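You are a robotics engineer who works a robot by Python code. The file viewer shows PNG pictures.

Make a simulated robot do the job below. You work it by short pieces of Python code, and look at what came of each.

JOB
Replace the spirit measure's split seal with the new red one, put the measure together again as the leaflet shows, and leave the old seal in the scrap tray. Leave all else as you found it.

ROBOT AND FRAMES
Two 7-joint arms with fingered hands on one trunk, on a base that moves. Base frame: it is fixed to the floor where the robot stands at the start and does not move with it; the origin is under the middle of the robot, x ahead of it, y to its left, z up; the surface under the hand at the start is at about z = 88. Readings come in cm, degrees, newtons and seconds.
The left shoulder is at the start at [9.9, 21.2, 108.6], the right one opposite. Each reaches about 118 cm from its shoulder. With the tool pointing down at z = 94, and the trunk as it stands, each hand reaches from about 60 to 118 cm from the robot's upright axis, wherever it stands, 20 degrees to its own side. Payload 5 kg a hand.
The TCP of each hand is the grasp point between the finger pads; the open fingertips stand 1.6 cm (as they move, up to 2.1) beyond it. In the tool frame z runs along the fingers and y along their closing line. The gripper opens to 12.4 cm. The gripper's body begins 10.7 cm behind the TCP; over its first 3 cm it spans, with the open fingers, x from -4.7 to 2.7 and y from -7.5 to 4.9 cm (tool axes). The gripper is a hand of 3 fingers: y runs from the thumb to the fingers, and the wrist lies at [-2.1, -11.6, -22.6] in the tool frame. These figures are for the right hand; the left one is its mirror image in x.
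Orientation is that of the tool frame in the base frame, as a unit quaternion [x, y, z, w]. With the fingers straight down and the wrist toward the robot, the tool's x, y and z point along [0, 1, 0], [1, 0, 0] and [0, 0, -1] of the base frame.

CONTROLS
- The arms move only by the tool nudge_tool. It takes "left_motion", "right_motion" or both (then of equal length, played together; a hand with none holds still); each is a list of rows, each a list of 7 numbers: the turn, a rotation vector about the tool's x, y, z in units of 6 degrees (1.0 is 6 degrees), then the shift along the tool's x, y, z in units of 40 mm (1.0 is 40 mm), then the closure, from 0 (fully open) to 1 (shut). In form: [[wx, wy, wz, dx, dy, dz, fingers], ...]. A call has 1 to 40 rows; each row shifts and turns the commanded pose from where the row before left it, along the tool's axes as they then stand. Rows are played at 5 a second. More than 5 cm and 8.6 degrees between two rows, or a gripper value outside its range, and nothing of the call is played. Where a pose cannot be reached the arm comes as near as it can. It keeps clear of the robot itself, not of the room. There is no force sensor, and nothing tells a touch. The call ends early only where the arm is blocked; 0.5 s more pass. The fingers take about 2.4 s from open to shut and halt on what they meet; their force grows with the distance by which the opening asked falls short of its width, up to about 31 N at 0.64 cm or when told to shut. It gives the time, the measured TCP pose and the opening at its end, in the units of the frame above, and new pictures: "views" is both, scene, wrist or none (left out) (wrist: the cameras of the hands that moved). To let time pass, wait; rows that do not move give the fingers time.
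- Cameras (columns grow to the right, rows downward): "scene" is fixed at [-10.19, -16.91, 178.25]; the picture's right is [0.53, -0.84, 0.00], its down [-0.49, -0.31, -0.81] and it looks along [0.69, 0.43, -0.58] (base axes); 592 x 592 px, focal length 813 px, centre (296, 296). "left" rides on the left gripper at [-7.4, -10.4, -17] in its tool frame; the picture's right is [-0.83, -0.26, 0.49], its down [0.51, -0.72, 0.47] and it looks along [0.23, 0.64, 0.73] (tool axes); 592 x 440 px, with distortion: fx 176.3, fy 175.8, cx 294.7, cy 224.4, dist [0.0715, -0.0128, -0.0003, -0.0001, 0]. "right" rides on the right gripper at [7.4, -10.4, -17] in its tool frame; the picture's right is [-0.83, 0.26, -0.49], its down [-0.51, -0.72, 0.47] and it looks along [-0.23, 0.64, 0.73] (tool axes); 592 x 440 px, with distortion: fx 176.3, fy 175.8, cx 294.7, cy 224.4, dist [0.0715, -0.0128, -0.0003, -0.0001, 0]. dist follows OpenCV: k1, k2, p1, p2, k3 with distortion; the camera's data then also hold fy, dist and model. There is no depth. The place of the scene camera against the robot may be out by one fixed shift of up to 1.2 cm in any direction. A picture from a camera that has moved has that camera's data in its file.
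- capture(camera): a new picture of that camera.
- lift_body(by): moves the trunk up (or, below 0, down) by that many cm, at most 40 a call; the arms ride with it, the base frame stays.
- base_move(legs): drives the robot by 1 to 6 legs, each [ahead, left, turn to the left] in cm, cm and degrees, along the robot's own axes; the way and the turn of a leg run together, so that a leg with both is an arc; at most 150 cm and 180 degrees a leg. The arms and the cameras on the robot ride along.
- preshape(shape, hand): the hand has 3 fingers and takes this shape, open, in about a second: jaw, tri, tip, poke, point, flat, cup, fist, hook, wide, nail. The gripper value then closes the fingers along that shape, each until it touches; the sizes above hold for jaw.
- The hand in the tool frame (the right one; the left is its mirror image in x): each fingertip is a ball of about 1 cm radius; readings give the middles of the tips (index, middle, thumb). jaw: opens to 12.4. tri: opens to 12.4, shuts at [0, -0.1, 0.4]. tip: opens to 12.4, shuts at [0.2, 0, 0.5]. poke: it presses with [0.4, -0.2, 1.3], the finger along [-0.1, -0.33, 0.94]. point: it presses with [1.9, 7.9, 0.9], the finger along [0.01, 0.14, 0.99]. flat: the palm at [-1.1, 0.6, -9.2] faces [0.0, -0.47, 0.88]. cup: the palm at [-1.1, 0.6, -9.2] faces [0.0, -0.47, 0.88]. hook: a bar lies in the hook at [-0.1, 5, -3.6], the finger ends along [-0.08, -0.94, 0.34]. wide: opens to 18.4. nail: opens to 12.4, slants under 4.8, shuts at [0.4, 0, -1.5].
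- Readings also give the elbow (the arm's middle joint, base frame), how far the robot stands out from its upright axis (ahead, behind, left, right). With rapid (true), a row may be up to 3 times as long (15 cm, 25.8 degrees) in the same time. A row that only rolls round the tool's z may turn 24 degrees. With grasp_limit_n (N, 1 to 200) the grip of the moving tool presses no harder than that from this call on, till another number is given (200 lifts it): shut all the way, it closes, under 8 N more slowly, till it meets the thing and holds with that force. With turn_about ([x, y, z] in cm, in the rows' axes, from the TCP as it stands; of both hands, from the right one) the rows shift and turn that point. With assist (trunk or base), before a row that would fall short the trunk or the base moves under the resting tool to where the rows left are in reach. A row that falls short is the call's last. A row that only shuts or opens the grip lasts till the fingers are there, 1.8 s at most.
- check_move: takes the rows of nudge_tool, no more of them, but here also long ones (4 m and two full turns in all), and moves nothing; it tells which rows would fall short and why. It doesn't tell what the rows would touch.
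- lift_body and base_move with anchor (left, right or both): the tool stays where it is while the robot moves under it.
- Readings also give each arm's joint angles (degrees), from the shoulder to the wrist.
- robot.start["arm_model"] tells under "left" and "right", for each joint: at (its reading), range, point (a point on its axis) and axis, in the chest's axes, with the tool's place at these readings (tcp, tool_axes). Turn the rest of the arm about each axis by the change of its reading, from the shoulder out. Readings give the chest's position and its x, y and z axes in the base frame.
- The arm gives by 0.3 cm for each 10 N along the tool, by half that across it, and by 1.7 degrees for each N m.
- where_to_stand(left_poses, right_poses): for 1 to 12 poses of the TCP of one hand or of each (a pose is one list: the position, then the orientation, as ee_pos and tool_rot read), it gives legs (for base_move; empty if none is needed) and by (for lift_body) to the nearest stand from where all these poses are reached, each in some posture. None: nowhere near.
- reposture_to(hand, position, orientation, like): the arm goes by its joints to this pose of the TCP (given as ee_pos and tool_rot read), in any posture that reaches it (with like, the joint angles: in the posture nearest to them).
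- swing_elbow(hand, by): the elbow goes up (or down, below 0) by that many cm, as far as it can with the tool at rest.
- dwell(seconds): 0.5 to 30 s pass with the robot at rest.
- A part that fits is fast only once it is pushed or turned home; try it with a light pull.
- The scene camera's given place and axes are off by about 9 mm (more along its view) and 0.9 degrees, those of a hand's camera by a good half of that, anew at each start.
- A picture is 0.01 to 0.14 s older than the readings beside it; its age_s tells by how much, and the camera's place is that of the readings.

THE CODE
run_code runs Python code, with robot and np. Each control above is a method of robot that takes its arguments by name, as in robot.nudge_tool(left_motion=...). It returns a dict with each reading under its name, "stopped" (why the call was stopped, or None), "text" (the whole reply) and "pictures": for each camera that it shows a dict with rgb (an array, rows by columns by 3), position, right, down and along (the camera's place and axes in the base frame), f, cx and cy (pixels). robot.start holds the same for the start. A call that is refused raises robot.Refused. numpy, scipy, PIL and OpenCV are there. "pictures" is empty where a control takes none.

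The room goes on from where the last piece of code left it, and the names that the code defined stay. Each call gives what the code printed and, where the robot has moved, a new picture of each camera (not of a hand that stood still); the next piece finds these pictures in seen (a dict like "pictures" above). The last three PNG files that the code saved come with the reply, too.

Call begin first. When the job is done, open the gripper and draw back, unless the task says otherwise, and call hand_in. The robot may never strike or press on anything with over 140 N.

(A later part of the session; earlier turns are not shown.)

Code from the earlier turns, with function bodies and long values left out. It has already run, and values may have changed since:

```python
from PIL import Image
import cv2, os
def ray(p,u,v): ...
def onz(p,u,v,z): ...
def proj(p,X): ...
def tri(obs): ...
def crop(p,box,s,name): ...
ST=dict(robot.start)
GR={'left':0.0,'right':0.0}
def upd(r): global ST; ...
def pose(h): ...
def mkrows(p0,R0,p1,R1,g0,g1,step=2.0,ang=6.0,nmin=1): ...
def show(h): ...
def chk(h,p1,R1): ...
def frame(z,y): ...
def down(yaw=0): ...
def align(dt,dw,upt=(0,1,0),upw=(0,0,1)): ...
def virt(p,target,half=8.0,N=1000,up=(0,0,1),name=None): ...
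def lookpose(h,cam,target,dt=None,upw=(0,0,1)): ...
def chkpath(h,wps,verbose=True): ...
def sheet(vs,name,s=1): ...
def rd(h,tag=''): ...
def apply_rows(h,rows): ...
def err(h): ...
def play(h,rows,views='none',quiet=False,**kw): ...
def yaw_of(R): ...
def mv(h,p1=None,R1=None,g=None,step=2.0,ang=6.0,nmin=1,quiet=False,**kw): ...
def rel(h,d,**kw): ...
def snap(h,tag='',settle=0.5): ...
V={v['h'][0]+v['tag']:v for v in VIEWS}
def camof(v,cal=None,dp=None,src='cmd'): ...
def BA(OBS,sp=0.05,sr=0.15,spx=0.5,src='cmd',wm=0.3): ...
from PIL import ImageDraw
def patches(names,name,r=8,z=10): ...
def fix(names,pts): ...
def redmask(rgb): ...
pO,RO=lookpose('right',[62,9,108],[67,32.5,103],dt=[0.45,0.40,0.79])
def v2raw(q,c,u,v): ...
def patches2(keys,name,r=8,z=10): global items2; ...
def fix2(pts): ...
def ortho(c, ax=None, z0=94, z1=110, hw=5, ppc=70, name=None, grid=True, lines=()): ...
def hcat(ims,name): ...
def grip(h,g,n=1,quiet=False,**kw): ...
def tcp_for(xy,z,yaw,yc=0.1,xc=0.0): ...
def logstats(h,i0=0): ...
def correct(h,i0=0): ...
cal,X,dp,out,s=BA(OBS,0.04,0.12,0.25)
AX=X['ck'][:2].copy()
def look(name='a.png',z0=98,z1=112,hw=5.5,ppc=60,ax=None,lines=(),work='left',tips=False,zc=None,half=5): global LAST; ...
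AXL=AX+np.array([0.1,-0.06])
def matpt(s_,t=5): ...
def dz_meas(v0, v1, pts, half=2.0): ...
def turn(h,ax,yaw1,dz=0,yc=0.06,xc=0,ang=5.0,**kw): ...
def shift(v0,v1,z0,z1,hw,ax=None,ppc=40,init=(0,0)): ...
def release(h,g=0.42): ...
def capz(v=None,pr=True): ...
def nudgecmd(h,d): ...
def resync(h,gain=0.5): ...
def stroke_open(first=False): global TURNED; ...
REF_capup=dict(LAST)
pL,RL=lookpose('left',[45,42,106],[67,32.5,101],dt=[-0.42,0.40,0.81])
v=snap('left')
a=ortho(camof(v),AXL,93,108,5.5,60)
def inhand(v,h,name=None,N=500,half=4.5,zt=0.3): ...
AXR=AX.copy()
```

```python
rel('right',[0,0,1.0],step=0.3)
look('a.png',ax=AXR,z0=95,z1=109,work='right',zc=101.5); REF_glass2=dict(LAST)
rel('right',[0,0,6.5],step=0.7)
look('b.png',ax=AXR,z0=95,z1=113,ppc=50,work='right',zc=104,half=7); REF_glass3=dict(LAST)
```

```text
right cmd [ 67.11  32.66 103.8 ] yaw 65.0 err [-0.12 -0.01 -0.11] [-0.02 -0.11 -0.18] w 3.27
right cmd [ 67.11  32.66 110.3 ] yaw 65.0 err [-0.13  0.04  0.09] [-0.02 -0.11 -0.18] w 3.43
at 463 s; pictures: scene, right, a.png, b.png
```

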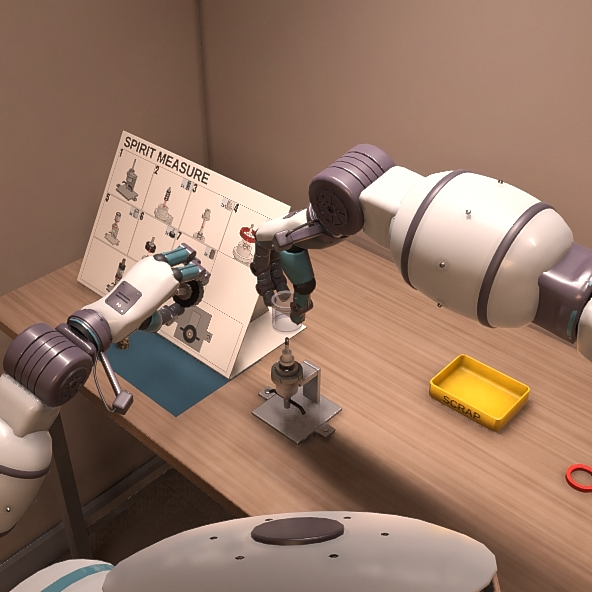

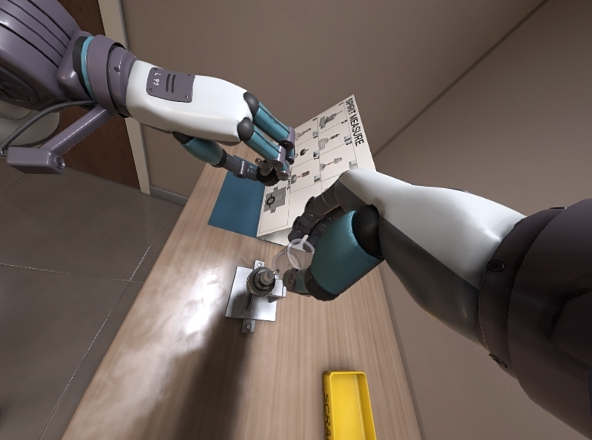

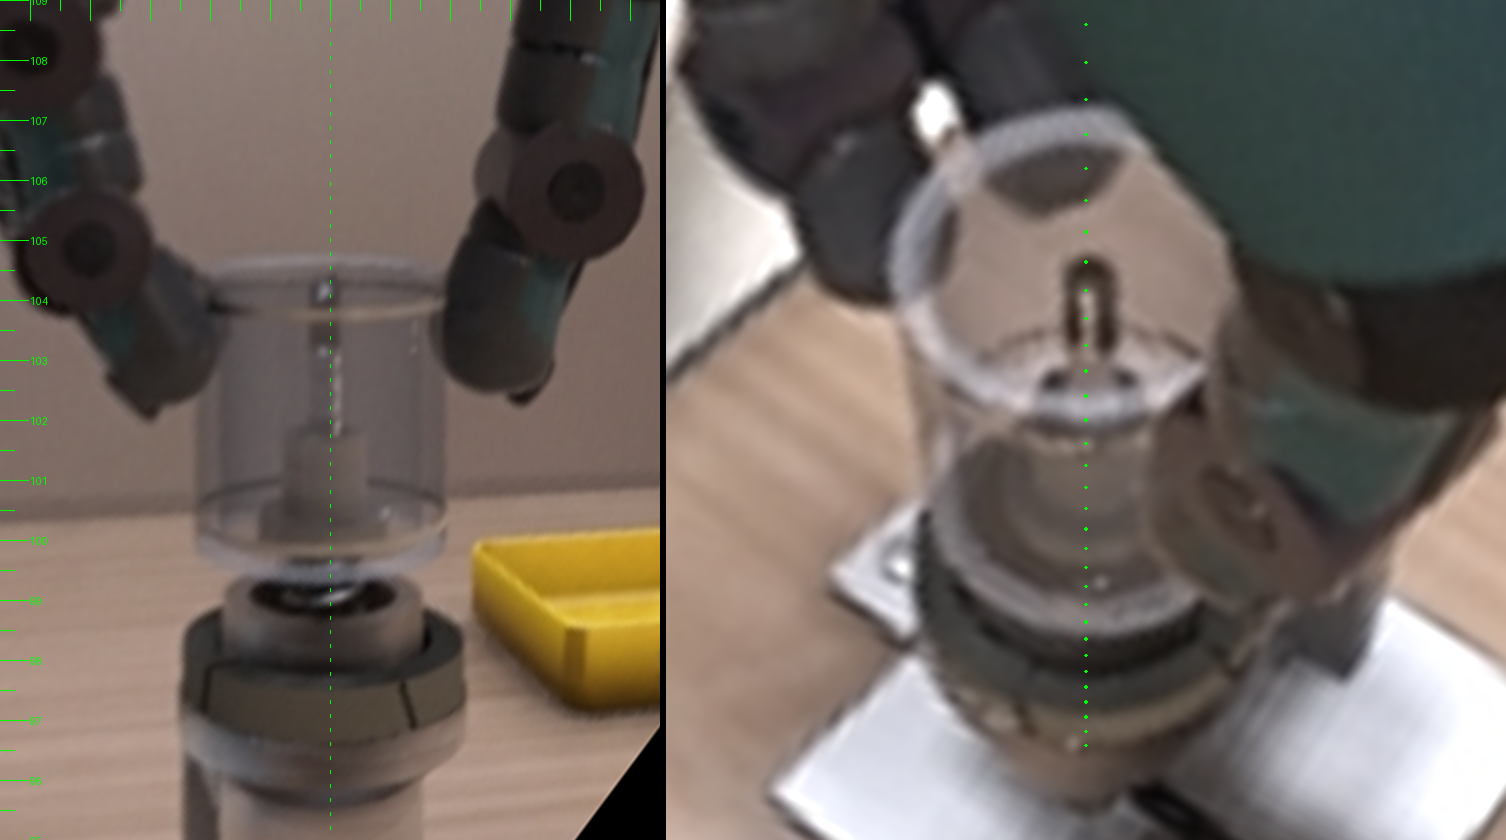

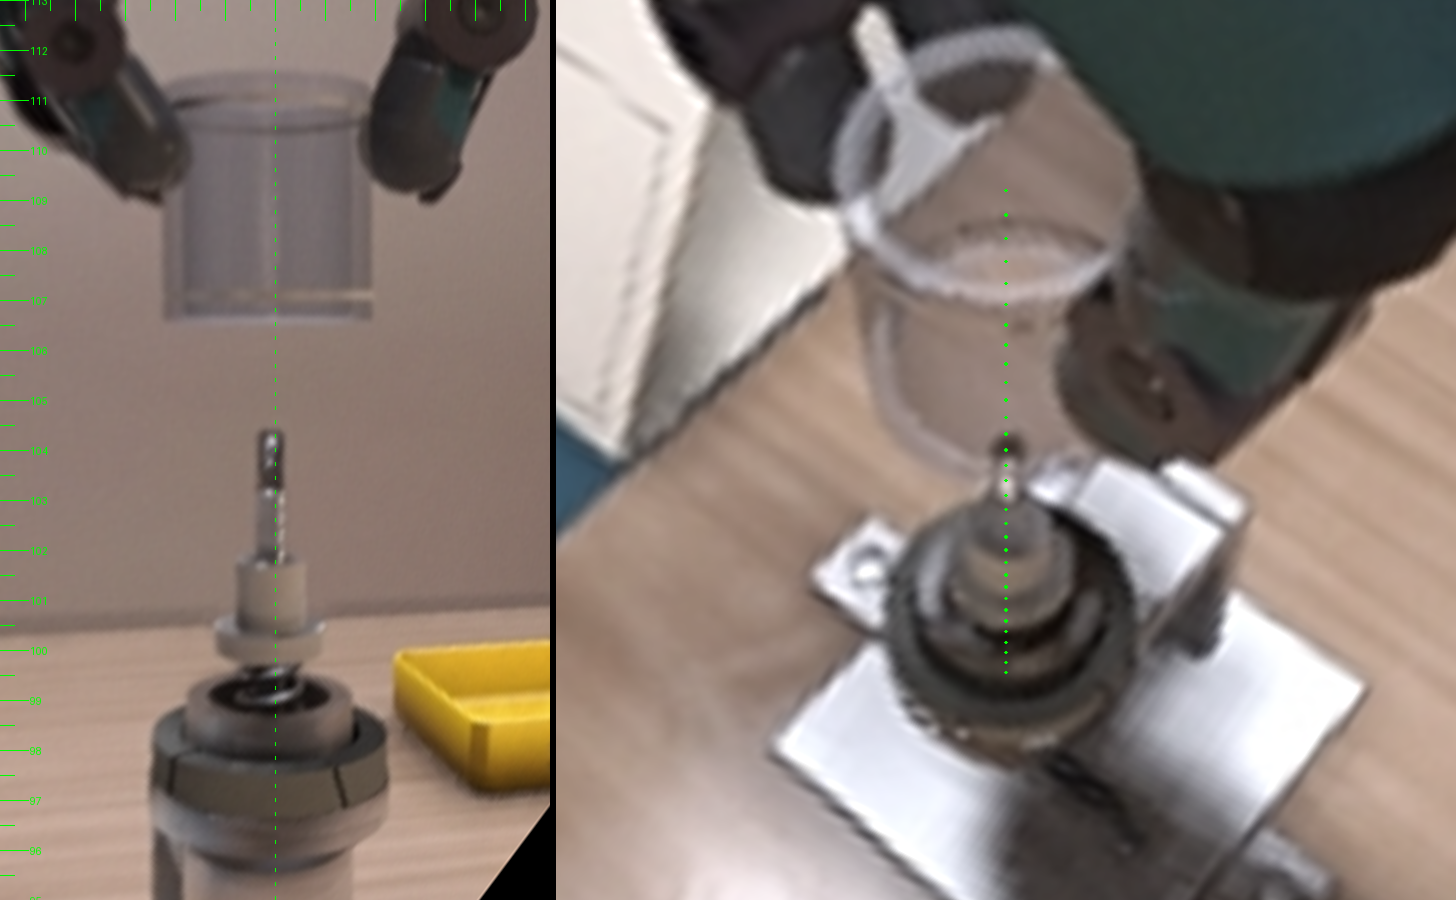

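```python
PG=np.array([65.0,15.0])
mv('right',*tcp_for(PG,110.3,65,-0.05),step=2)
mv('right',*tcp_for(PG,93.2,65,-0.05),step=1.5)
mv('right',*tcp_for(PG,92.6,65,-0.05),step=0.3); show('right')
v0=snap('right');ims=[inhand(REF_glass3['right'],'right',zt=1.5),inhand(v0,'right',zt=1.5)]
LM=[X['sR'],X['mFR'],X['fRR']]
for z in(92.2,91.95,91.75):
    mv('right',*tcp_for(PG,z,65,-0.05),step=0.3)
    v1=snap('right'); print(dz_meas(v0,v1,LM),ST['right_fingertips'])
ims.append(inhand(v1,'right',zt=1.5))
hcat(ims,'a.png')
```

```text
right cmd [ 65.02  15.05 110.3 ] yaw 65.0 err [0.01 0.14 0.14] [ 0.17 -0.27 -0.07] w 3.43
right cmd [65.02 15.05 93.2 ] yaw 65.0 err [-0.19  0.1  -0.05] [ 0.09 -0.14 -0.18] w 3.43
right cmd [65.02 15.05 92.6 ] yaw 65.0 err [-0.15  0.12  0.01] [ 0.09 -0.14 -0.18] w 3.43
right pos [64.87 15.17 92.61] z [ 0.  0. -1.] y [0.42 0.91 0.  ] w 3.43 J [142.9, 26.2, -101.7, 111.1, 88.3, -46.1, 24.3] el [52.61, -39.11, 121.31] stop None
right cmd [65.02 15.05 92.2 ] yaw 65.0 err [-0.17  0.1   0.02] [ 0.09 -0.14 -0.18] w 3.43
[-0.01 -0.02  0.06 -0.01  0.09  0.08] [[1.21, 2.41, 0.44], [-1.16, 2.49, 0.43], [-0.1, -3.0, 0.43]]
right cmd [65.02 15.05 91.95] yaw 65.0 err [-0.2   0.01  0.14] [ 0.09 -0.14 -0.18] w 3.43
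[-0.02 -0.01  0.05  0.    0.2   0.11] [[1.21, 2.41, 0.44], [-1.16, 2.49, 0.43], [-0.1, -3.0, 0.43]]
right cmd [65.02 15.05 91.75] yaw 65.0 err [-0.1   0.11  0.14] [ 0.09 -0.14 -0.18] w 3.46
[-0.04  0.05  0.05  0.07  0.25  0.22] [[1.21, 2.41, 0.44], [-1.16, 2.49, 0.43], [-0.1, -3.0, 0.43]]
at 472 s; pictures: scene, right, a.png
```

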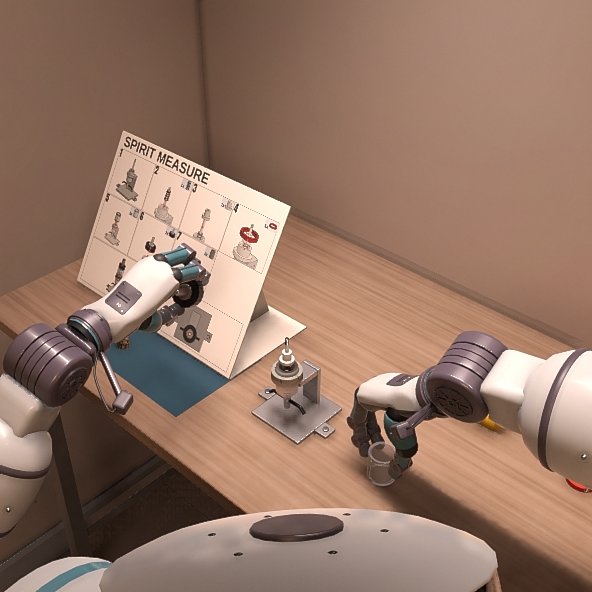

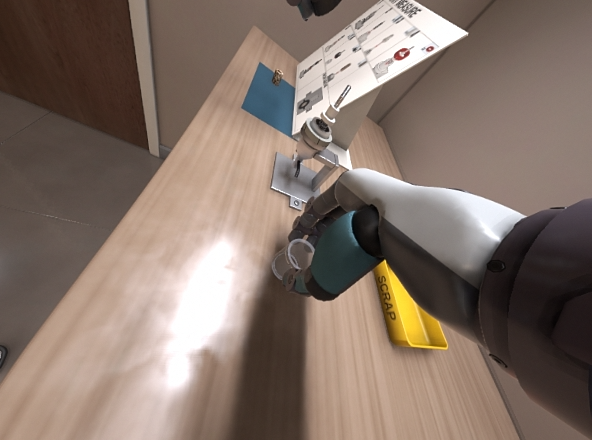

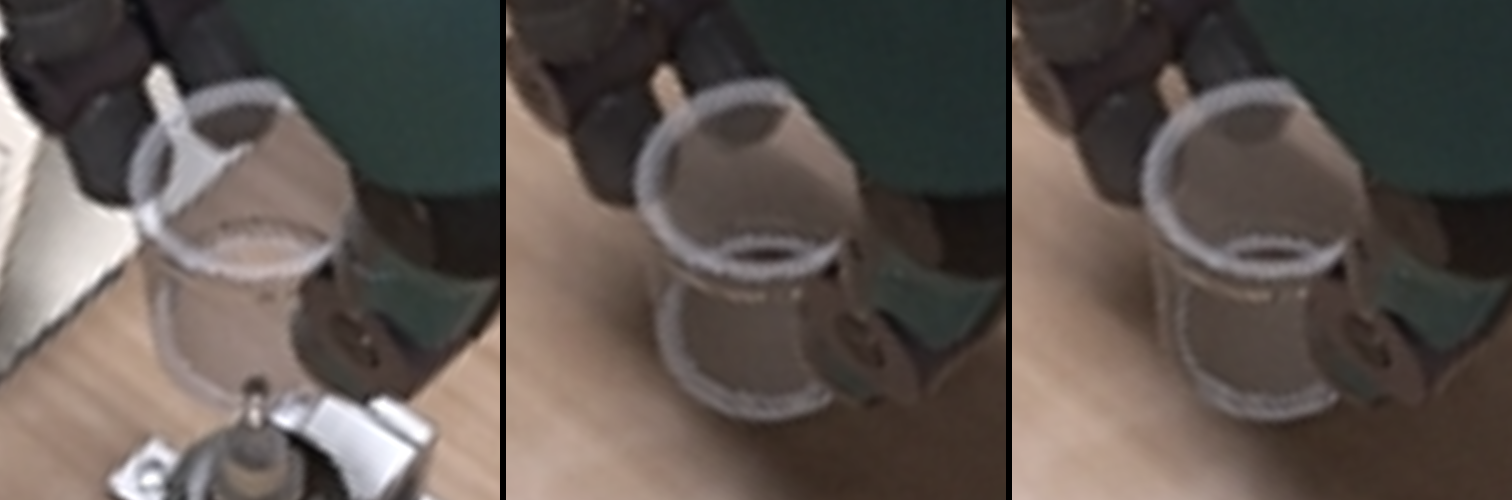

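```python
mv('right',*tcp_for(PG,91.6,65,-0.05),step=0.3)
v1=snap('right'); r_=dz_meas(v0,v1,LM); print(r_)
if r_[1]>0.09:
    mv('right',*tcp_for(PG,91.78,65,-0.05),step=0.3)
    play('right',[[0,0,0,0,0,0,g] for g in(0.8,0.74,0.7,0.66,0.62,0.56,0.5,0.45)])
    v2=snap('right'); GLASS_TABLE=v2
    rel('right',[0,0,7],step=1); v3=snap('right')
    hcat([Image.fromarray(virt(camof(v),np.r_[PG,90.5],4.5,600)['rgb']) for v in(v2,v3)],'a.png')
```

```text
right cmd [65.02 15.05 91.6 ] yaw 65.0 err [-0.11  0.11  0.25] [ 0.2  -0.16 -0.18] w 3.46
[-0.03  0.14  0.05  0.2   0.26  0.36]
right cmd [65.02 15.05 91.78] yaw 65.0 err [-0.13  0.11  0.12] [ 0.2  -0.16 -0.18] w 3.41
right cmd [65.02 15.05 91.78] yaw 65.0 err [-0.12  0.11  0.09] [ 0.09 -0.14 -0.18] w 6.66
right cmd [65.02 15.05 98.78] yaw 65.0 err [-0.08  0.17  0.13] [ 0.09 -0.14 -0.18] w 6.66
at 480 s; pictures: scene, right, a.png
```

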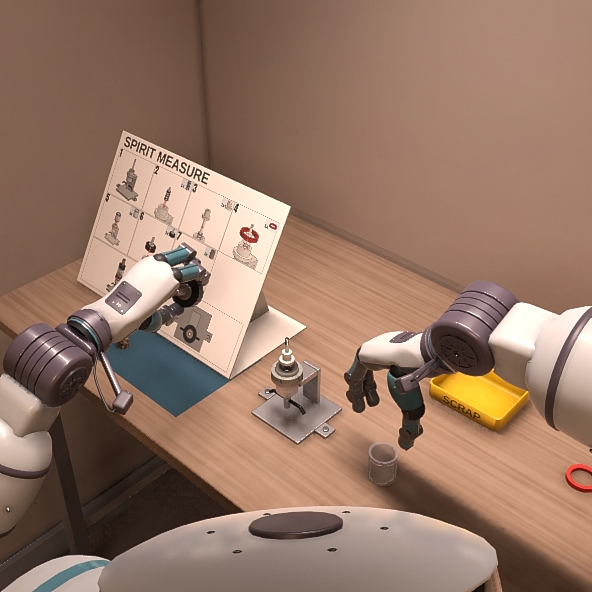

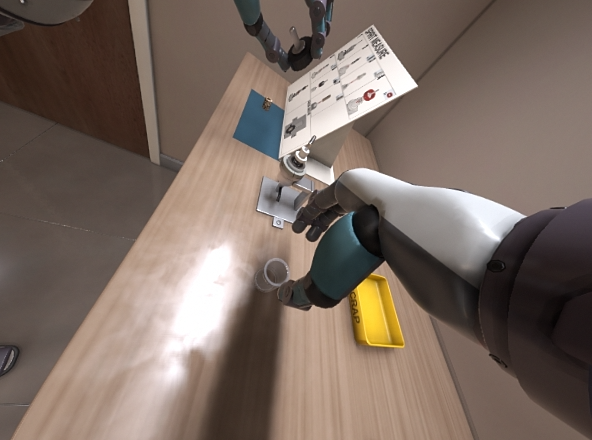

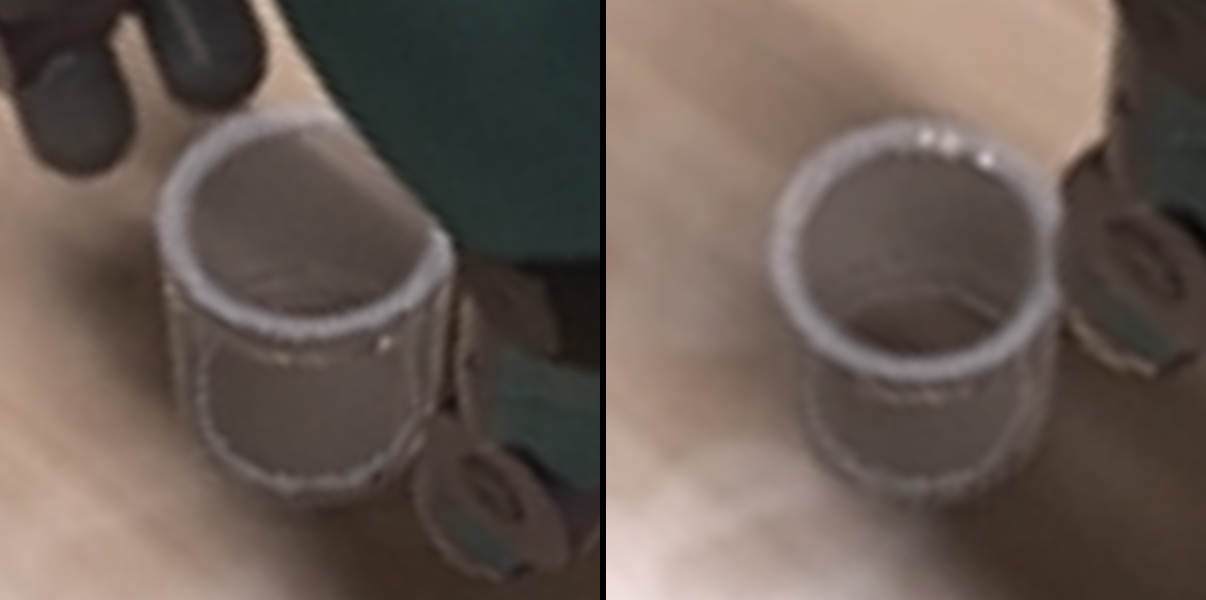

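```python
mv('right',*tcp_for(PG,111,65,0),g=0.42)
mv('right',*tcp_for(AXR,111,65,-0.05))
mv('right',*tcp_for(AXR,102,65,-0.05),step=1.2)
mv('right',*tcp_for(AXR,98.5,65,-0.05),step=0.6); show('right')
look('a.png',ax=AXR,z0=94,z1=108,lines=[(2.35,98.35)],work='right',tips=True,zc=98.5);
```

```text
right cmd [ 65.  15. 111.] yaw 65.0 err [0.08 0.15 0.15] [ 0.09 -0.14 -0.18] w 6.95
right cmd [ 67.07  32.57 111.  ] yaw 65.0 err [-0.17 -0.02  0.21] [ 0.09 -0.14 -0.18] w 6.96
right cmd [ 67.07  32.57 102.  ] yaw 65.0 err [0.02 0.21 0.31] [ 0.09 -0.14 -0.18] w 6.96
right cmd [67.07 32.57 98.5 ] yaw 65.0 err [-0.    0.16  0.31] [ 0.09 -0.14 -0.29] w 6.96
right pos [67.07 32.73 98.81] z [ 0.  0. -1.] y [0.43 0.9  0.  ] w 6.96 J [146.6, 5.2, -98.0, 90.3, 96.1, -49.3, 23.8] el [55.03, -22.12, 124.59] stop None
at 489 s; pictures: scene, right, a.png
```

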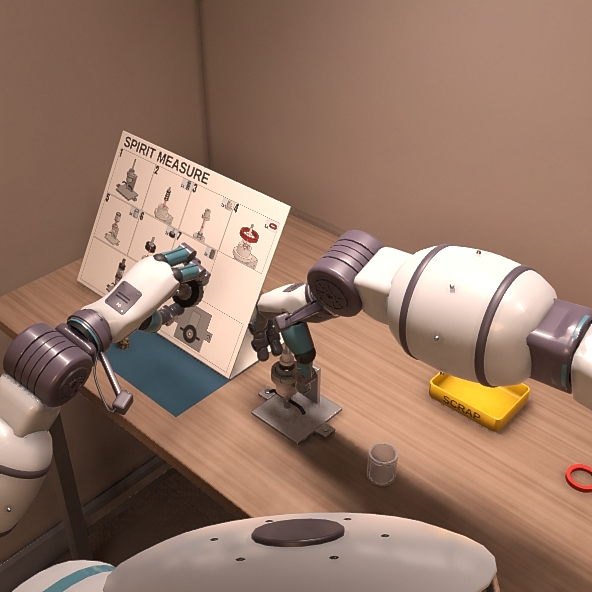

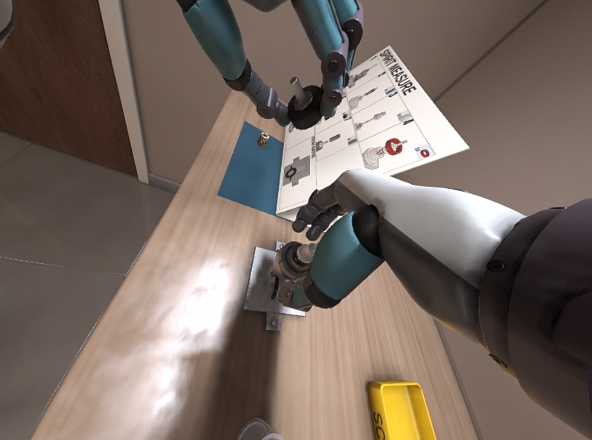

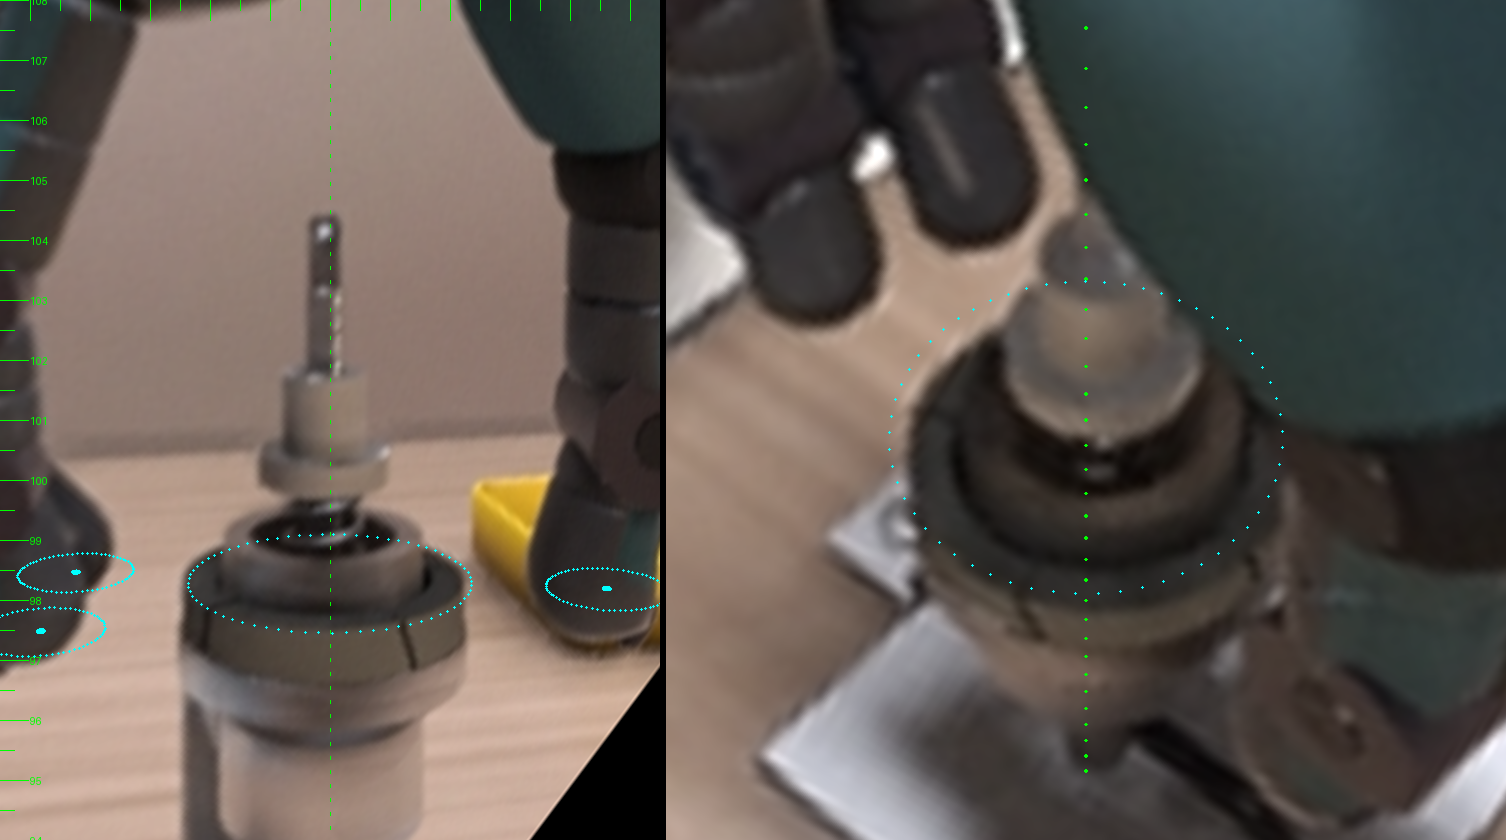

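```python
nudgecmd('right',[0.02,0.14,0.18])
mv('right',*tcp_for(AXR,98.45,65,-0.05),step=0.3)
grip('right',0.55,1); grip('right',1.0,1,grasp_limit_n=8); upd(robot.dwell(seconds=0.8)); print(ST['right_fingertips'])
look('a.png',ax=AXR,z0=94,z1=108,work='right',zc=98.5);
rel('right',[0,0,0.6],step=0.15)
look('b.png',ax=AXR,z0=94,z1=108,work='right',zc=98.5);
```

```text
right cmd [67.07 32.57 98.45] yaw 65.0 err [ 0.12 -0.13  0.17] [ 0.09 -0.14 -0.18] w 6.96
right g 0.55 w 5.6 tips [[1.27, 3.76, 0.5], [-1.21, 3.83, 0.49], [0.05, -3.75, 0.31]] err [ 0.11 -0.11  0.18] [ 0.09 -0.14 -0.18]
right g 1.0 w 3.94 tips [[1.2, 2.8, 0.43], [-1.19, 2.81, 0.46], [0.01, -3.15, 0.33]] err [ 0.11 -0.1   0.18] [ 0.09 -0.14 -0.18]
[[1.25, 2.74, 0.45], [-1.19, 2.81, 0.46], [0.01, -3.15, 0.33]]
right cmd [67.07 32.57 99.05] yaw 65.0 err [-0.1  -0.06  0.02] [ 0.09 -0.14 -0.18] w 3.77
at 494 s; pictures: scene, right, a.png, b.png
```

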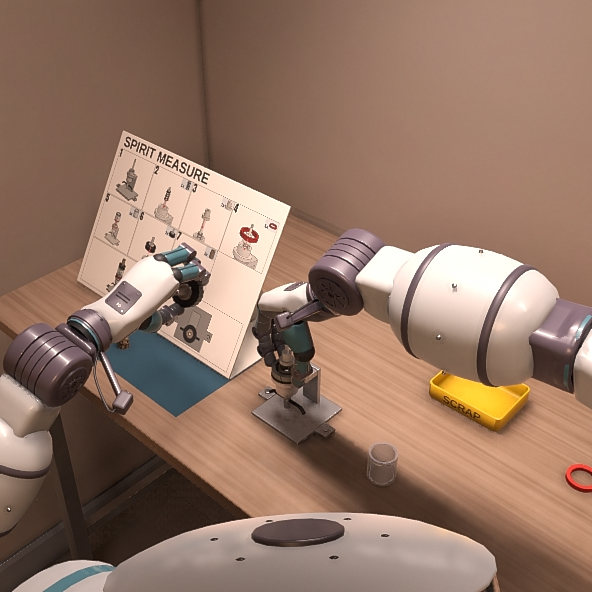

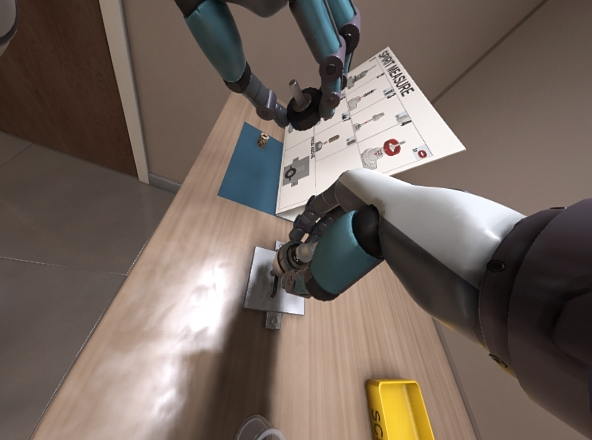

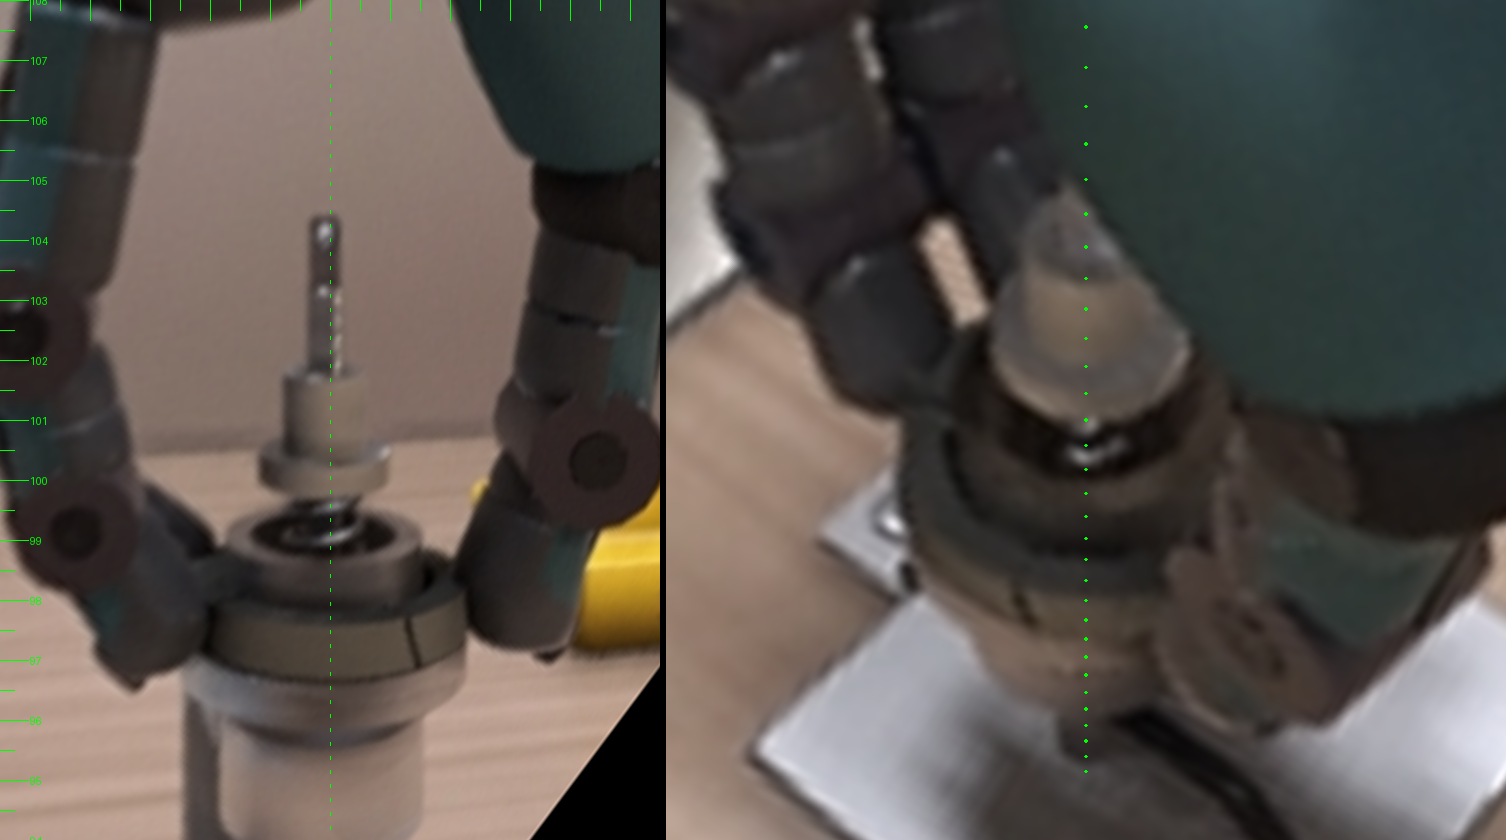

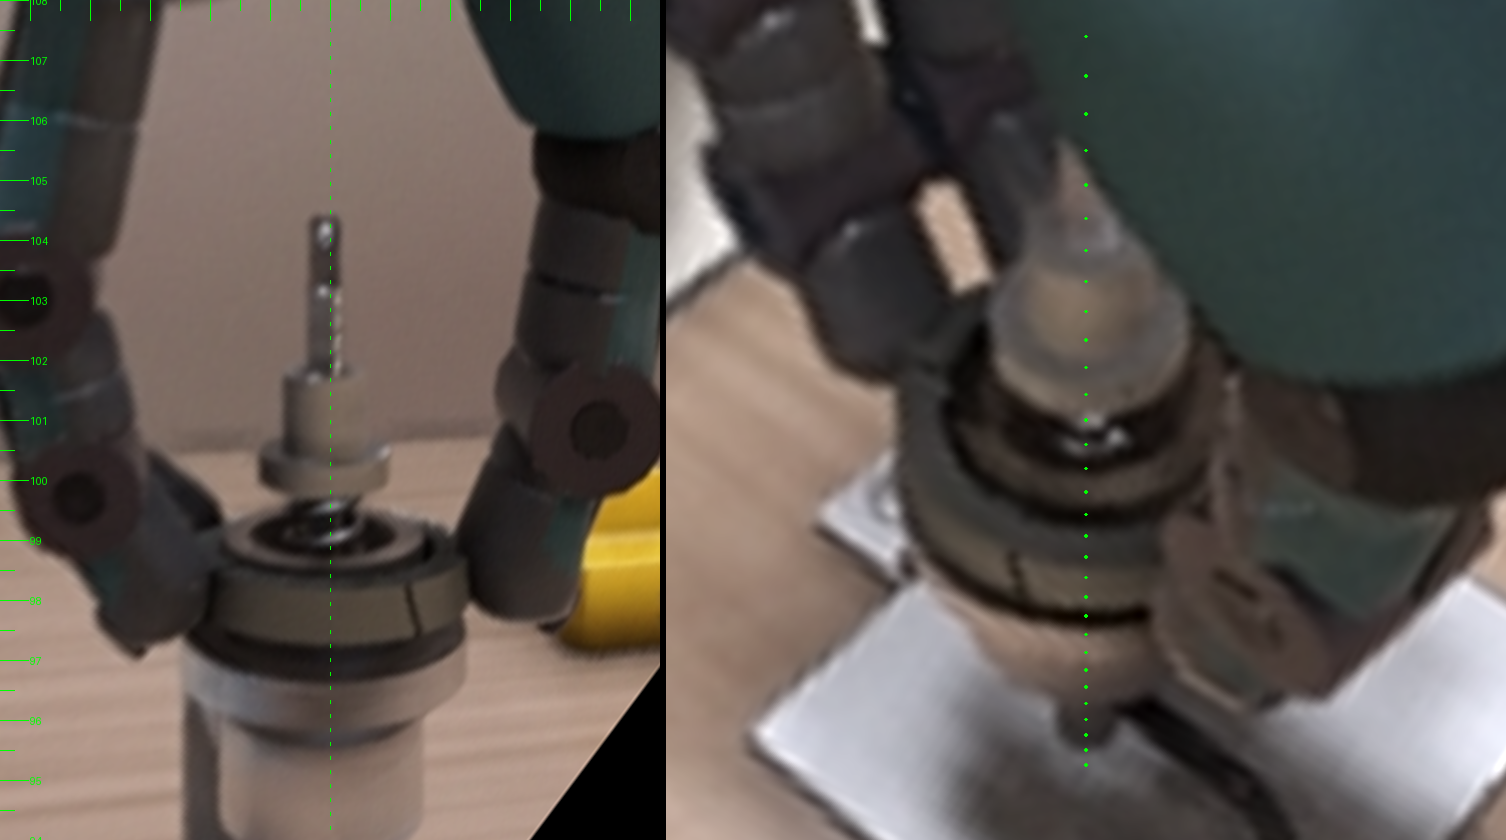

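```python
rel('right',[0,0,1.2],step=0.3)
look('a.png',ax=AXR,z0=94,z1=108,work='right',zc=98.5); REF_seal=dict(LAST)
rel('right',[0,0,8.5],step=0.6)
v=snap('right')
def topview(c,ctr,z,half=12,ppc=30):
    N=int(2*half*ppc);uu,vv=np.meshgrid(np.arange(N),np.arange(N))
    Xs=np.stack([ctr[0]-(vv-N/2)/ppc,ctr[1]-(uu-N/2)/ppc,np.full(uu.shape,float(z))],-1)
    m=proj(c,Xs.reshape(-1,3)).reshape(N,N,2).astype(np.float32)
    im=Image.fromarray(cv2.remap(c['rgb'],m[...,0],m[...,1],cv2.INTER_CUBIC));d=ImageDraw.Draw(im)
    for k in range(-int(half),int(half)+1):
        for l in range(-int(half),int(half)+1):
            x,y=N/2+k*ppc,N/2+l*ppc; r=2 if (k==0 or l==0) else 0.6; d.ellipse([x-r,y-r,x+r,y+r],fill=(0,120,255))
    return im
hcat([topview(camof(V[k]),[89,10],90.5,10,28) for k in('ra','lh','s')],'b.png')
```

```text
right cmd [ 67.07  32.57 100.25] yaw 65.0 err [-0.08 -0.16  0.07] [ 0.09 -0.14 -0.18] w 3.8
right cmd [ 67.07  32.57 108.75] yaw 65.0 err [-0.1   0.06  0.07] [ 0.09 -0.14 -0.18] w 3.84
at 500 s; pictures: scene, right, a.png, b.png
```

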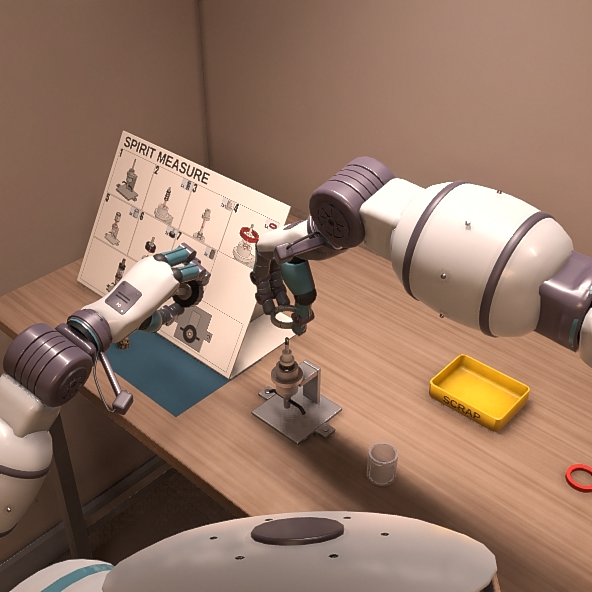

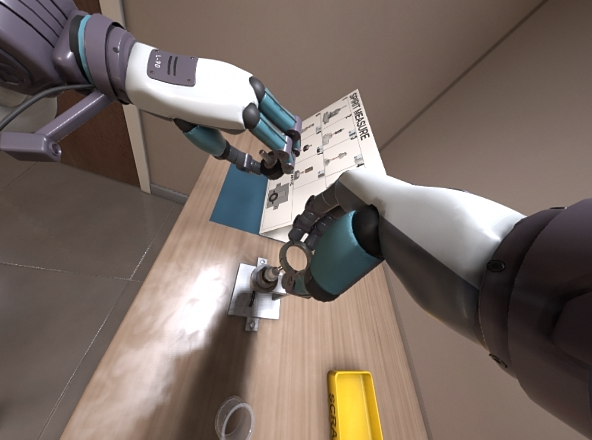

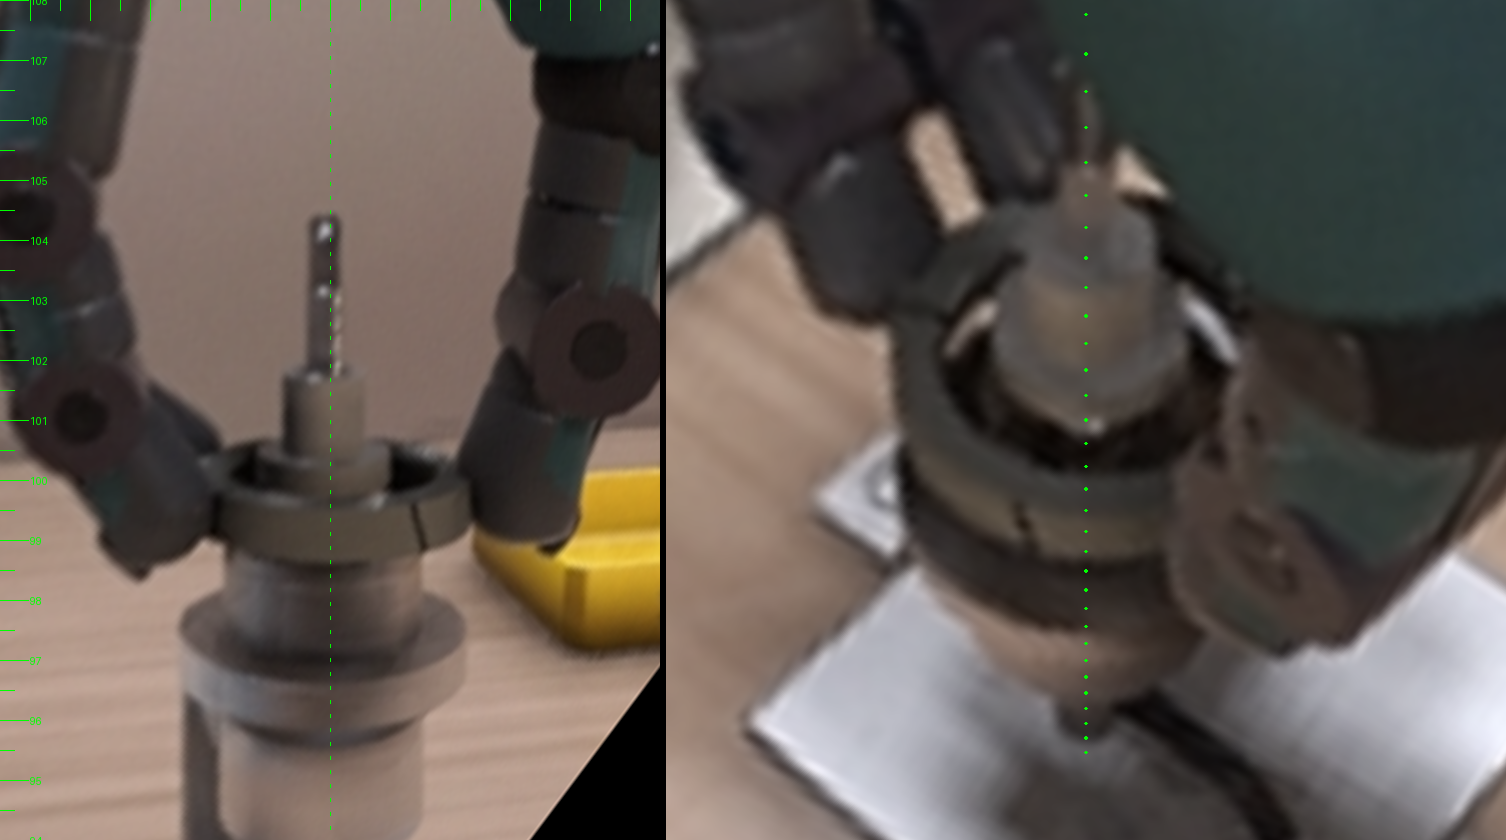

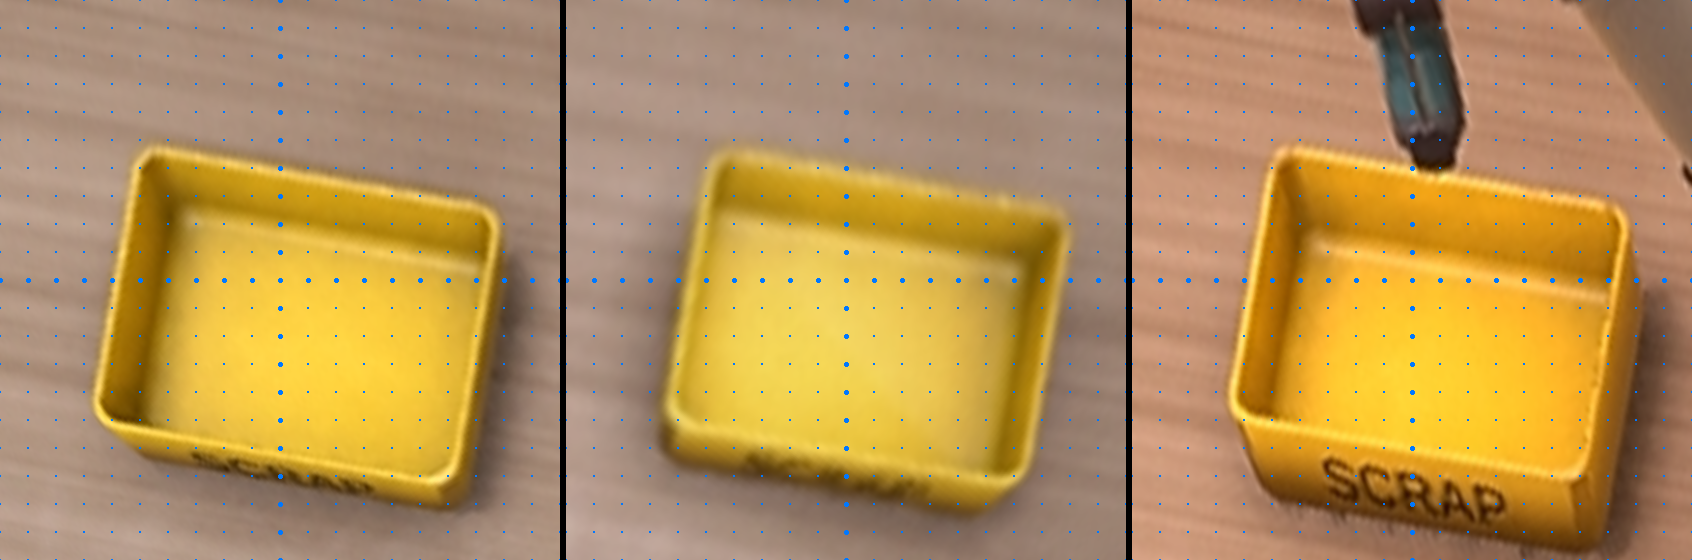

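```python
PT=np.array([87.8,9.35])
mv('right',*tcp_for([76,22],108.75,70,0))
mv('right',*tcp_for(PT,100,80,0))
mv('right',*tcp_for(PT,93,80,0),step=1.2)
v=snap('right');s_=snap('scene',settle=0)
a=topview(camof(v),PT,90.5,10,28)
mv('right',*tcp_for(PT,90.15,80,0),step=0.5); show('right')
v=snap('right')
hcat([a,topview(camof(v),PT,90.5,10,28)],'a.png')
```

```text
right cmd [ 76.    22.   108.75] yaw 70.0 err [-0.02  0.11 -0.01] [ 0.09 -0.13  0.19] w 3.84
right cmd [ 87.8    9.35 100.  ] yaw 80.0 err [ 0.09 -0.12 -0.13] [-0.09  0.24 -0.1 ] w 3.84
right cmd [87.8   9.35 93.  ] yaw 80.0 err [-0.14  0.05 -0.01] [-0.22  0.13 -0.1 ] w 3.84
right cmd [87.8   9.35 90.15] yaw 80.0 err [-0.22 -0.12  0.05] [-0.22  0.13 -0.1 ] w 3.84
right pos [87.58  9.23 90.2 ] z [-0. -0. -1.] y [ 0.17  0.98 -0.  ] w 3.84 J [127.5, 19.3, -87.7, 68.4, 110.8, -61.8, -35.4] el [56.21, -33.63, 110.32] stop None
at 508 s; pictures: scene, right, a.png
```

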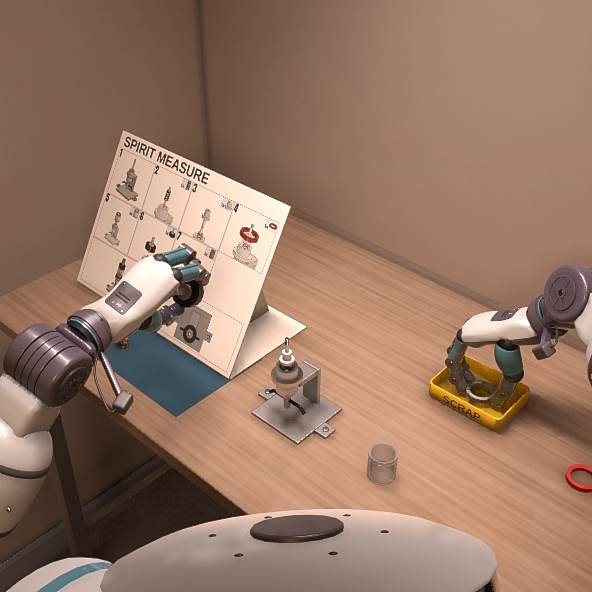

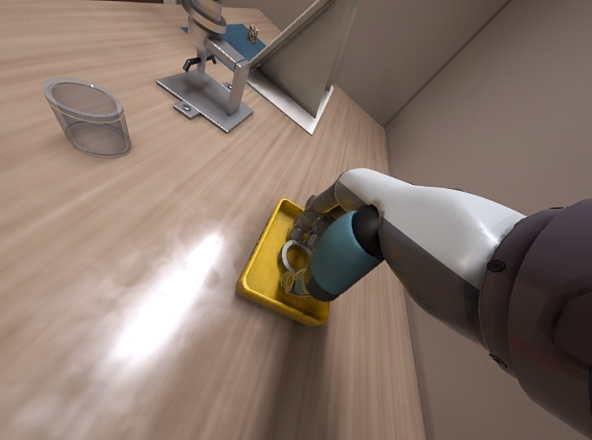

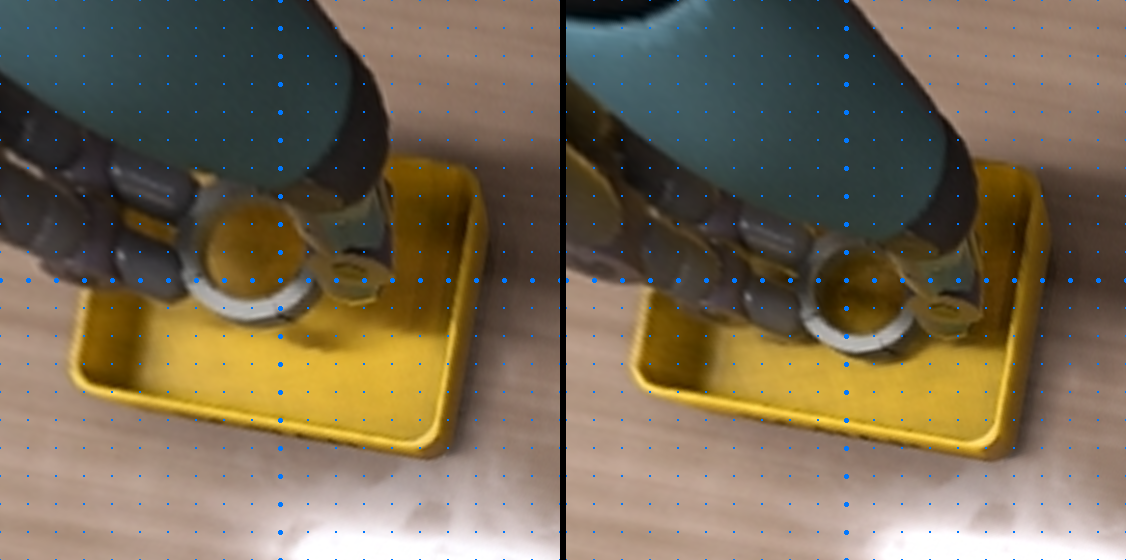

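```python
rel('right',[0,0,-0.15],step=0.2)
play('right',[[0,0,0,0,0,0,g] for g in(0.75,0.7,0.66,0.62,0.59,0.57,0.57)])
upd(robot.dwell(seconds=0.5))
rel('right',[0,0,3],step=0.6); rel('right',[0,0,6],step=1.5)
v=snap('right'); a=topview(camof(v),PT,90.5,10,28)
PR=X['red'][:2].copy()
mv('right',*tcp_for(PR,99,65,0))
v=snap('right'); RV=[v]
b=topview(camof(v),PR,88.8,4,70)
hcat([a,b],'a.png')
```

```text
right cmd [87.8   9.35 90.  ] yaw 80.0 err [-0.17 -0.18  0.08] [-0.22  0.13 -0.1 ] w 3.84
right cmd [87.8   9.35 90.  ] yaw 80.0 err [-0.18 -0.18  0.08] [-0.22  0.13 -0.1 ] w 5.25
right cmd [87.8   9.35 93.  ] yaw 80.0 err [-0.19 -0.09 -0.08] [-0.12 -0.1  -0.1 ] w 5.3
right cmd [87.8   9.35 99.  ] yaw 80.0 err [-0.28  0.02  0.03] [-0.11  0.01 -0.1 ] w 5.3
right cmd [79.28 -9.81 99.  ] yaw 65.0 err [-0.09  0.17 -0.09] [ 0.31 -0.19 -0.07] w 5.31
at 518 s; pictures: scene, right, a.png
```

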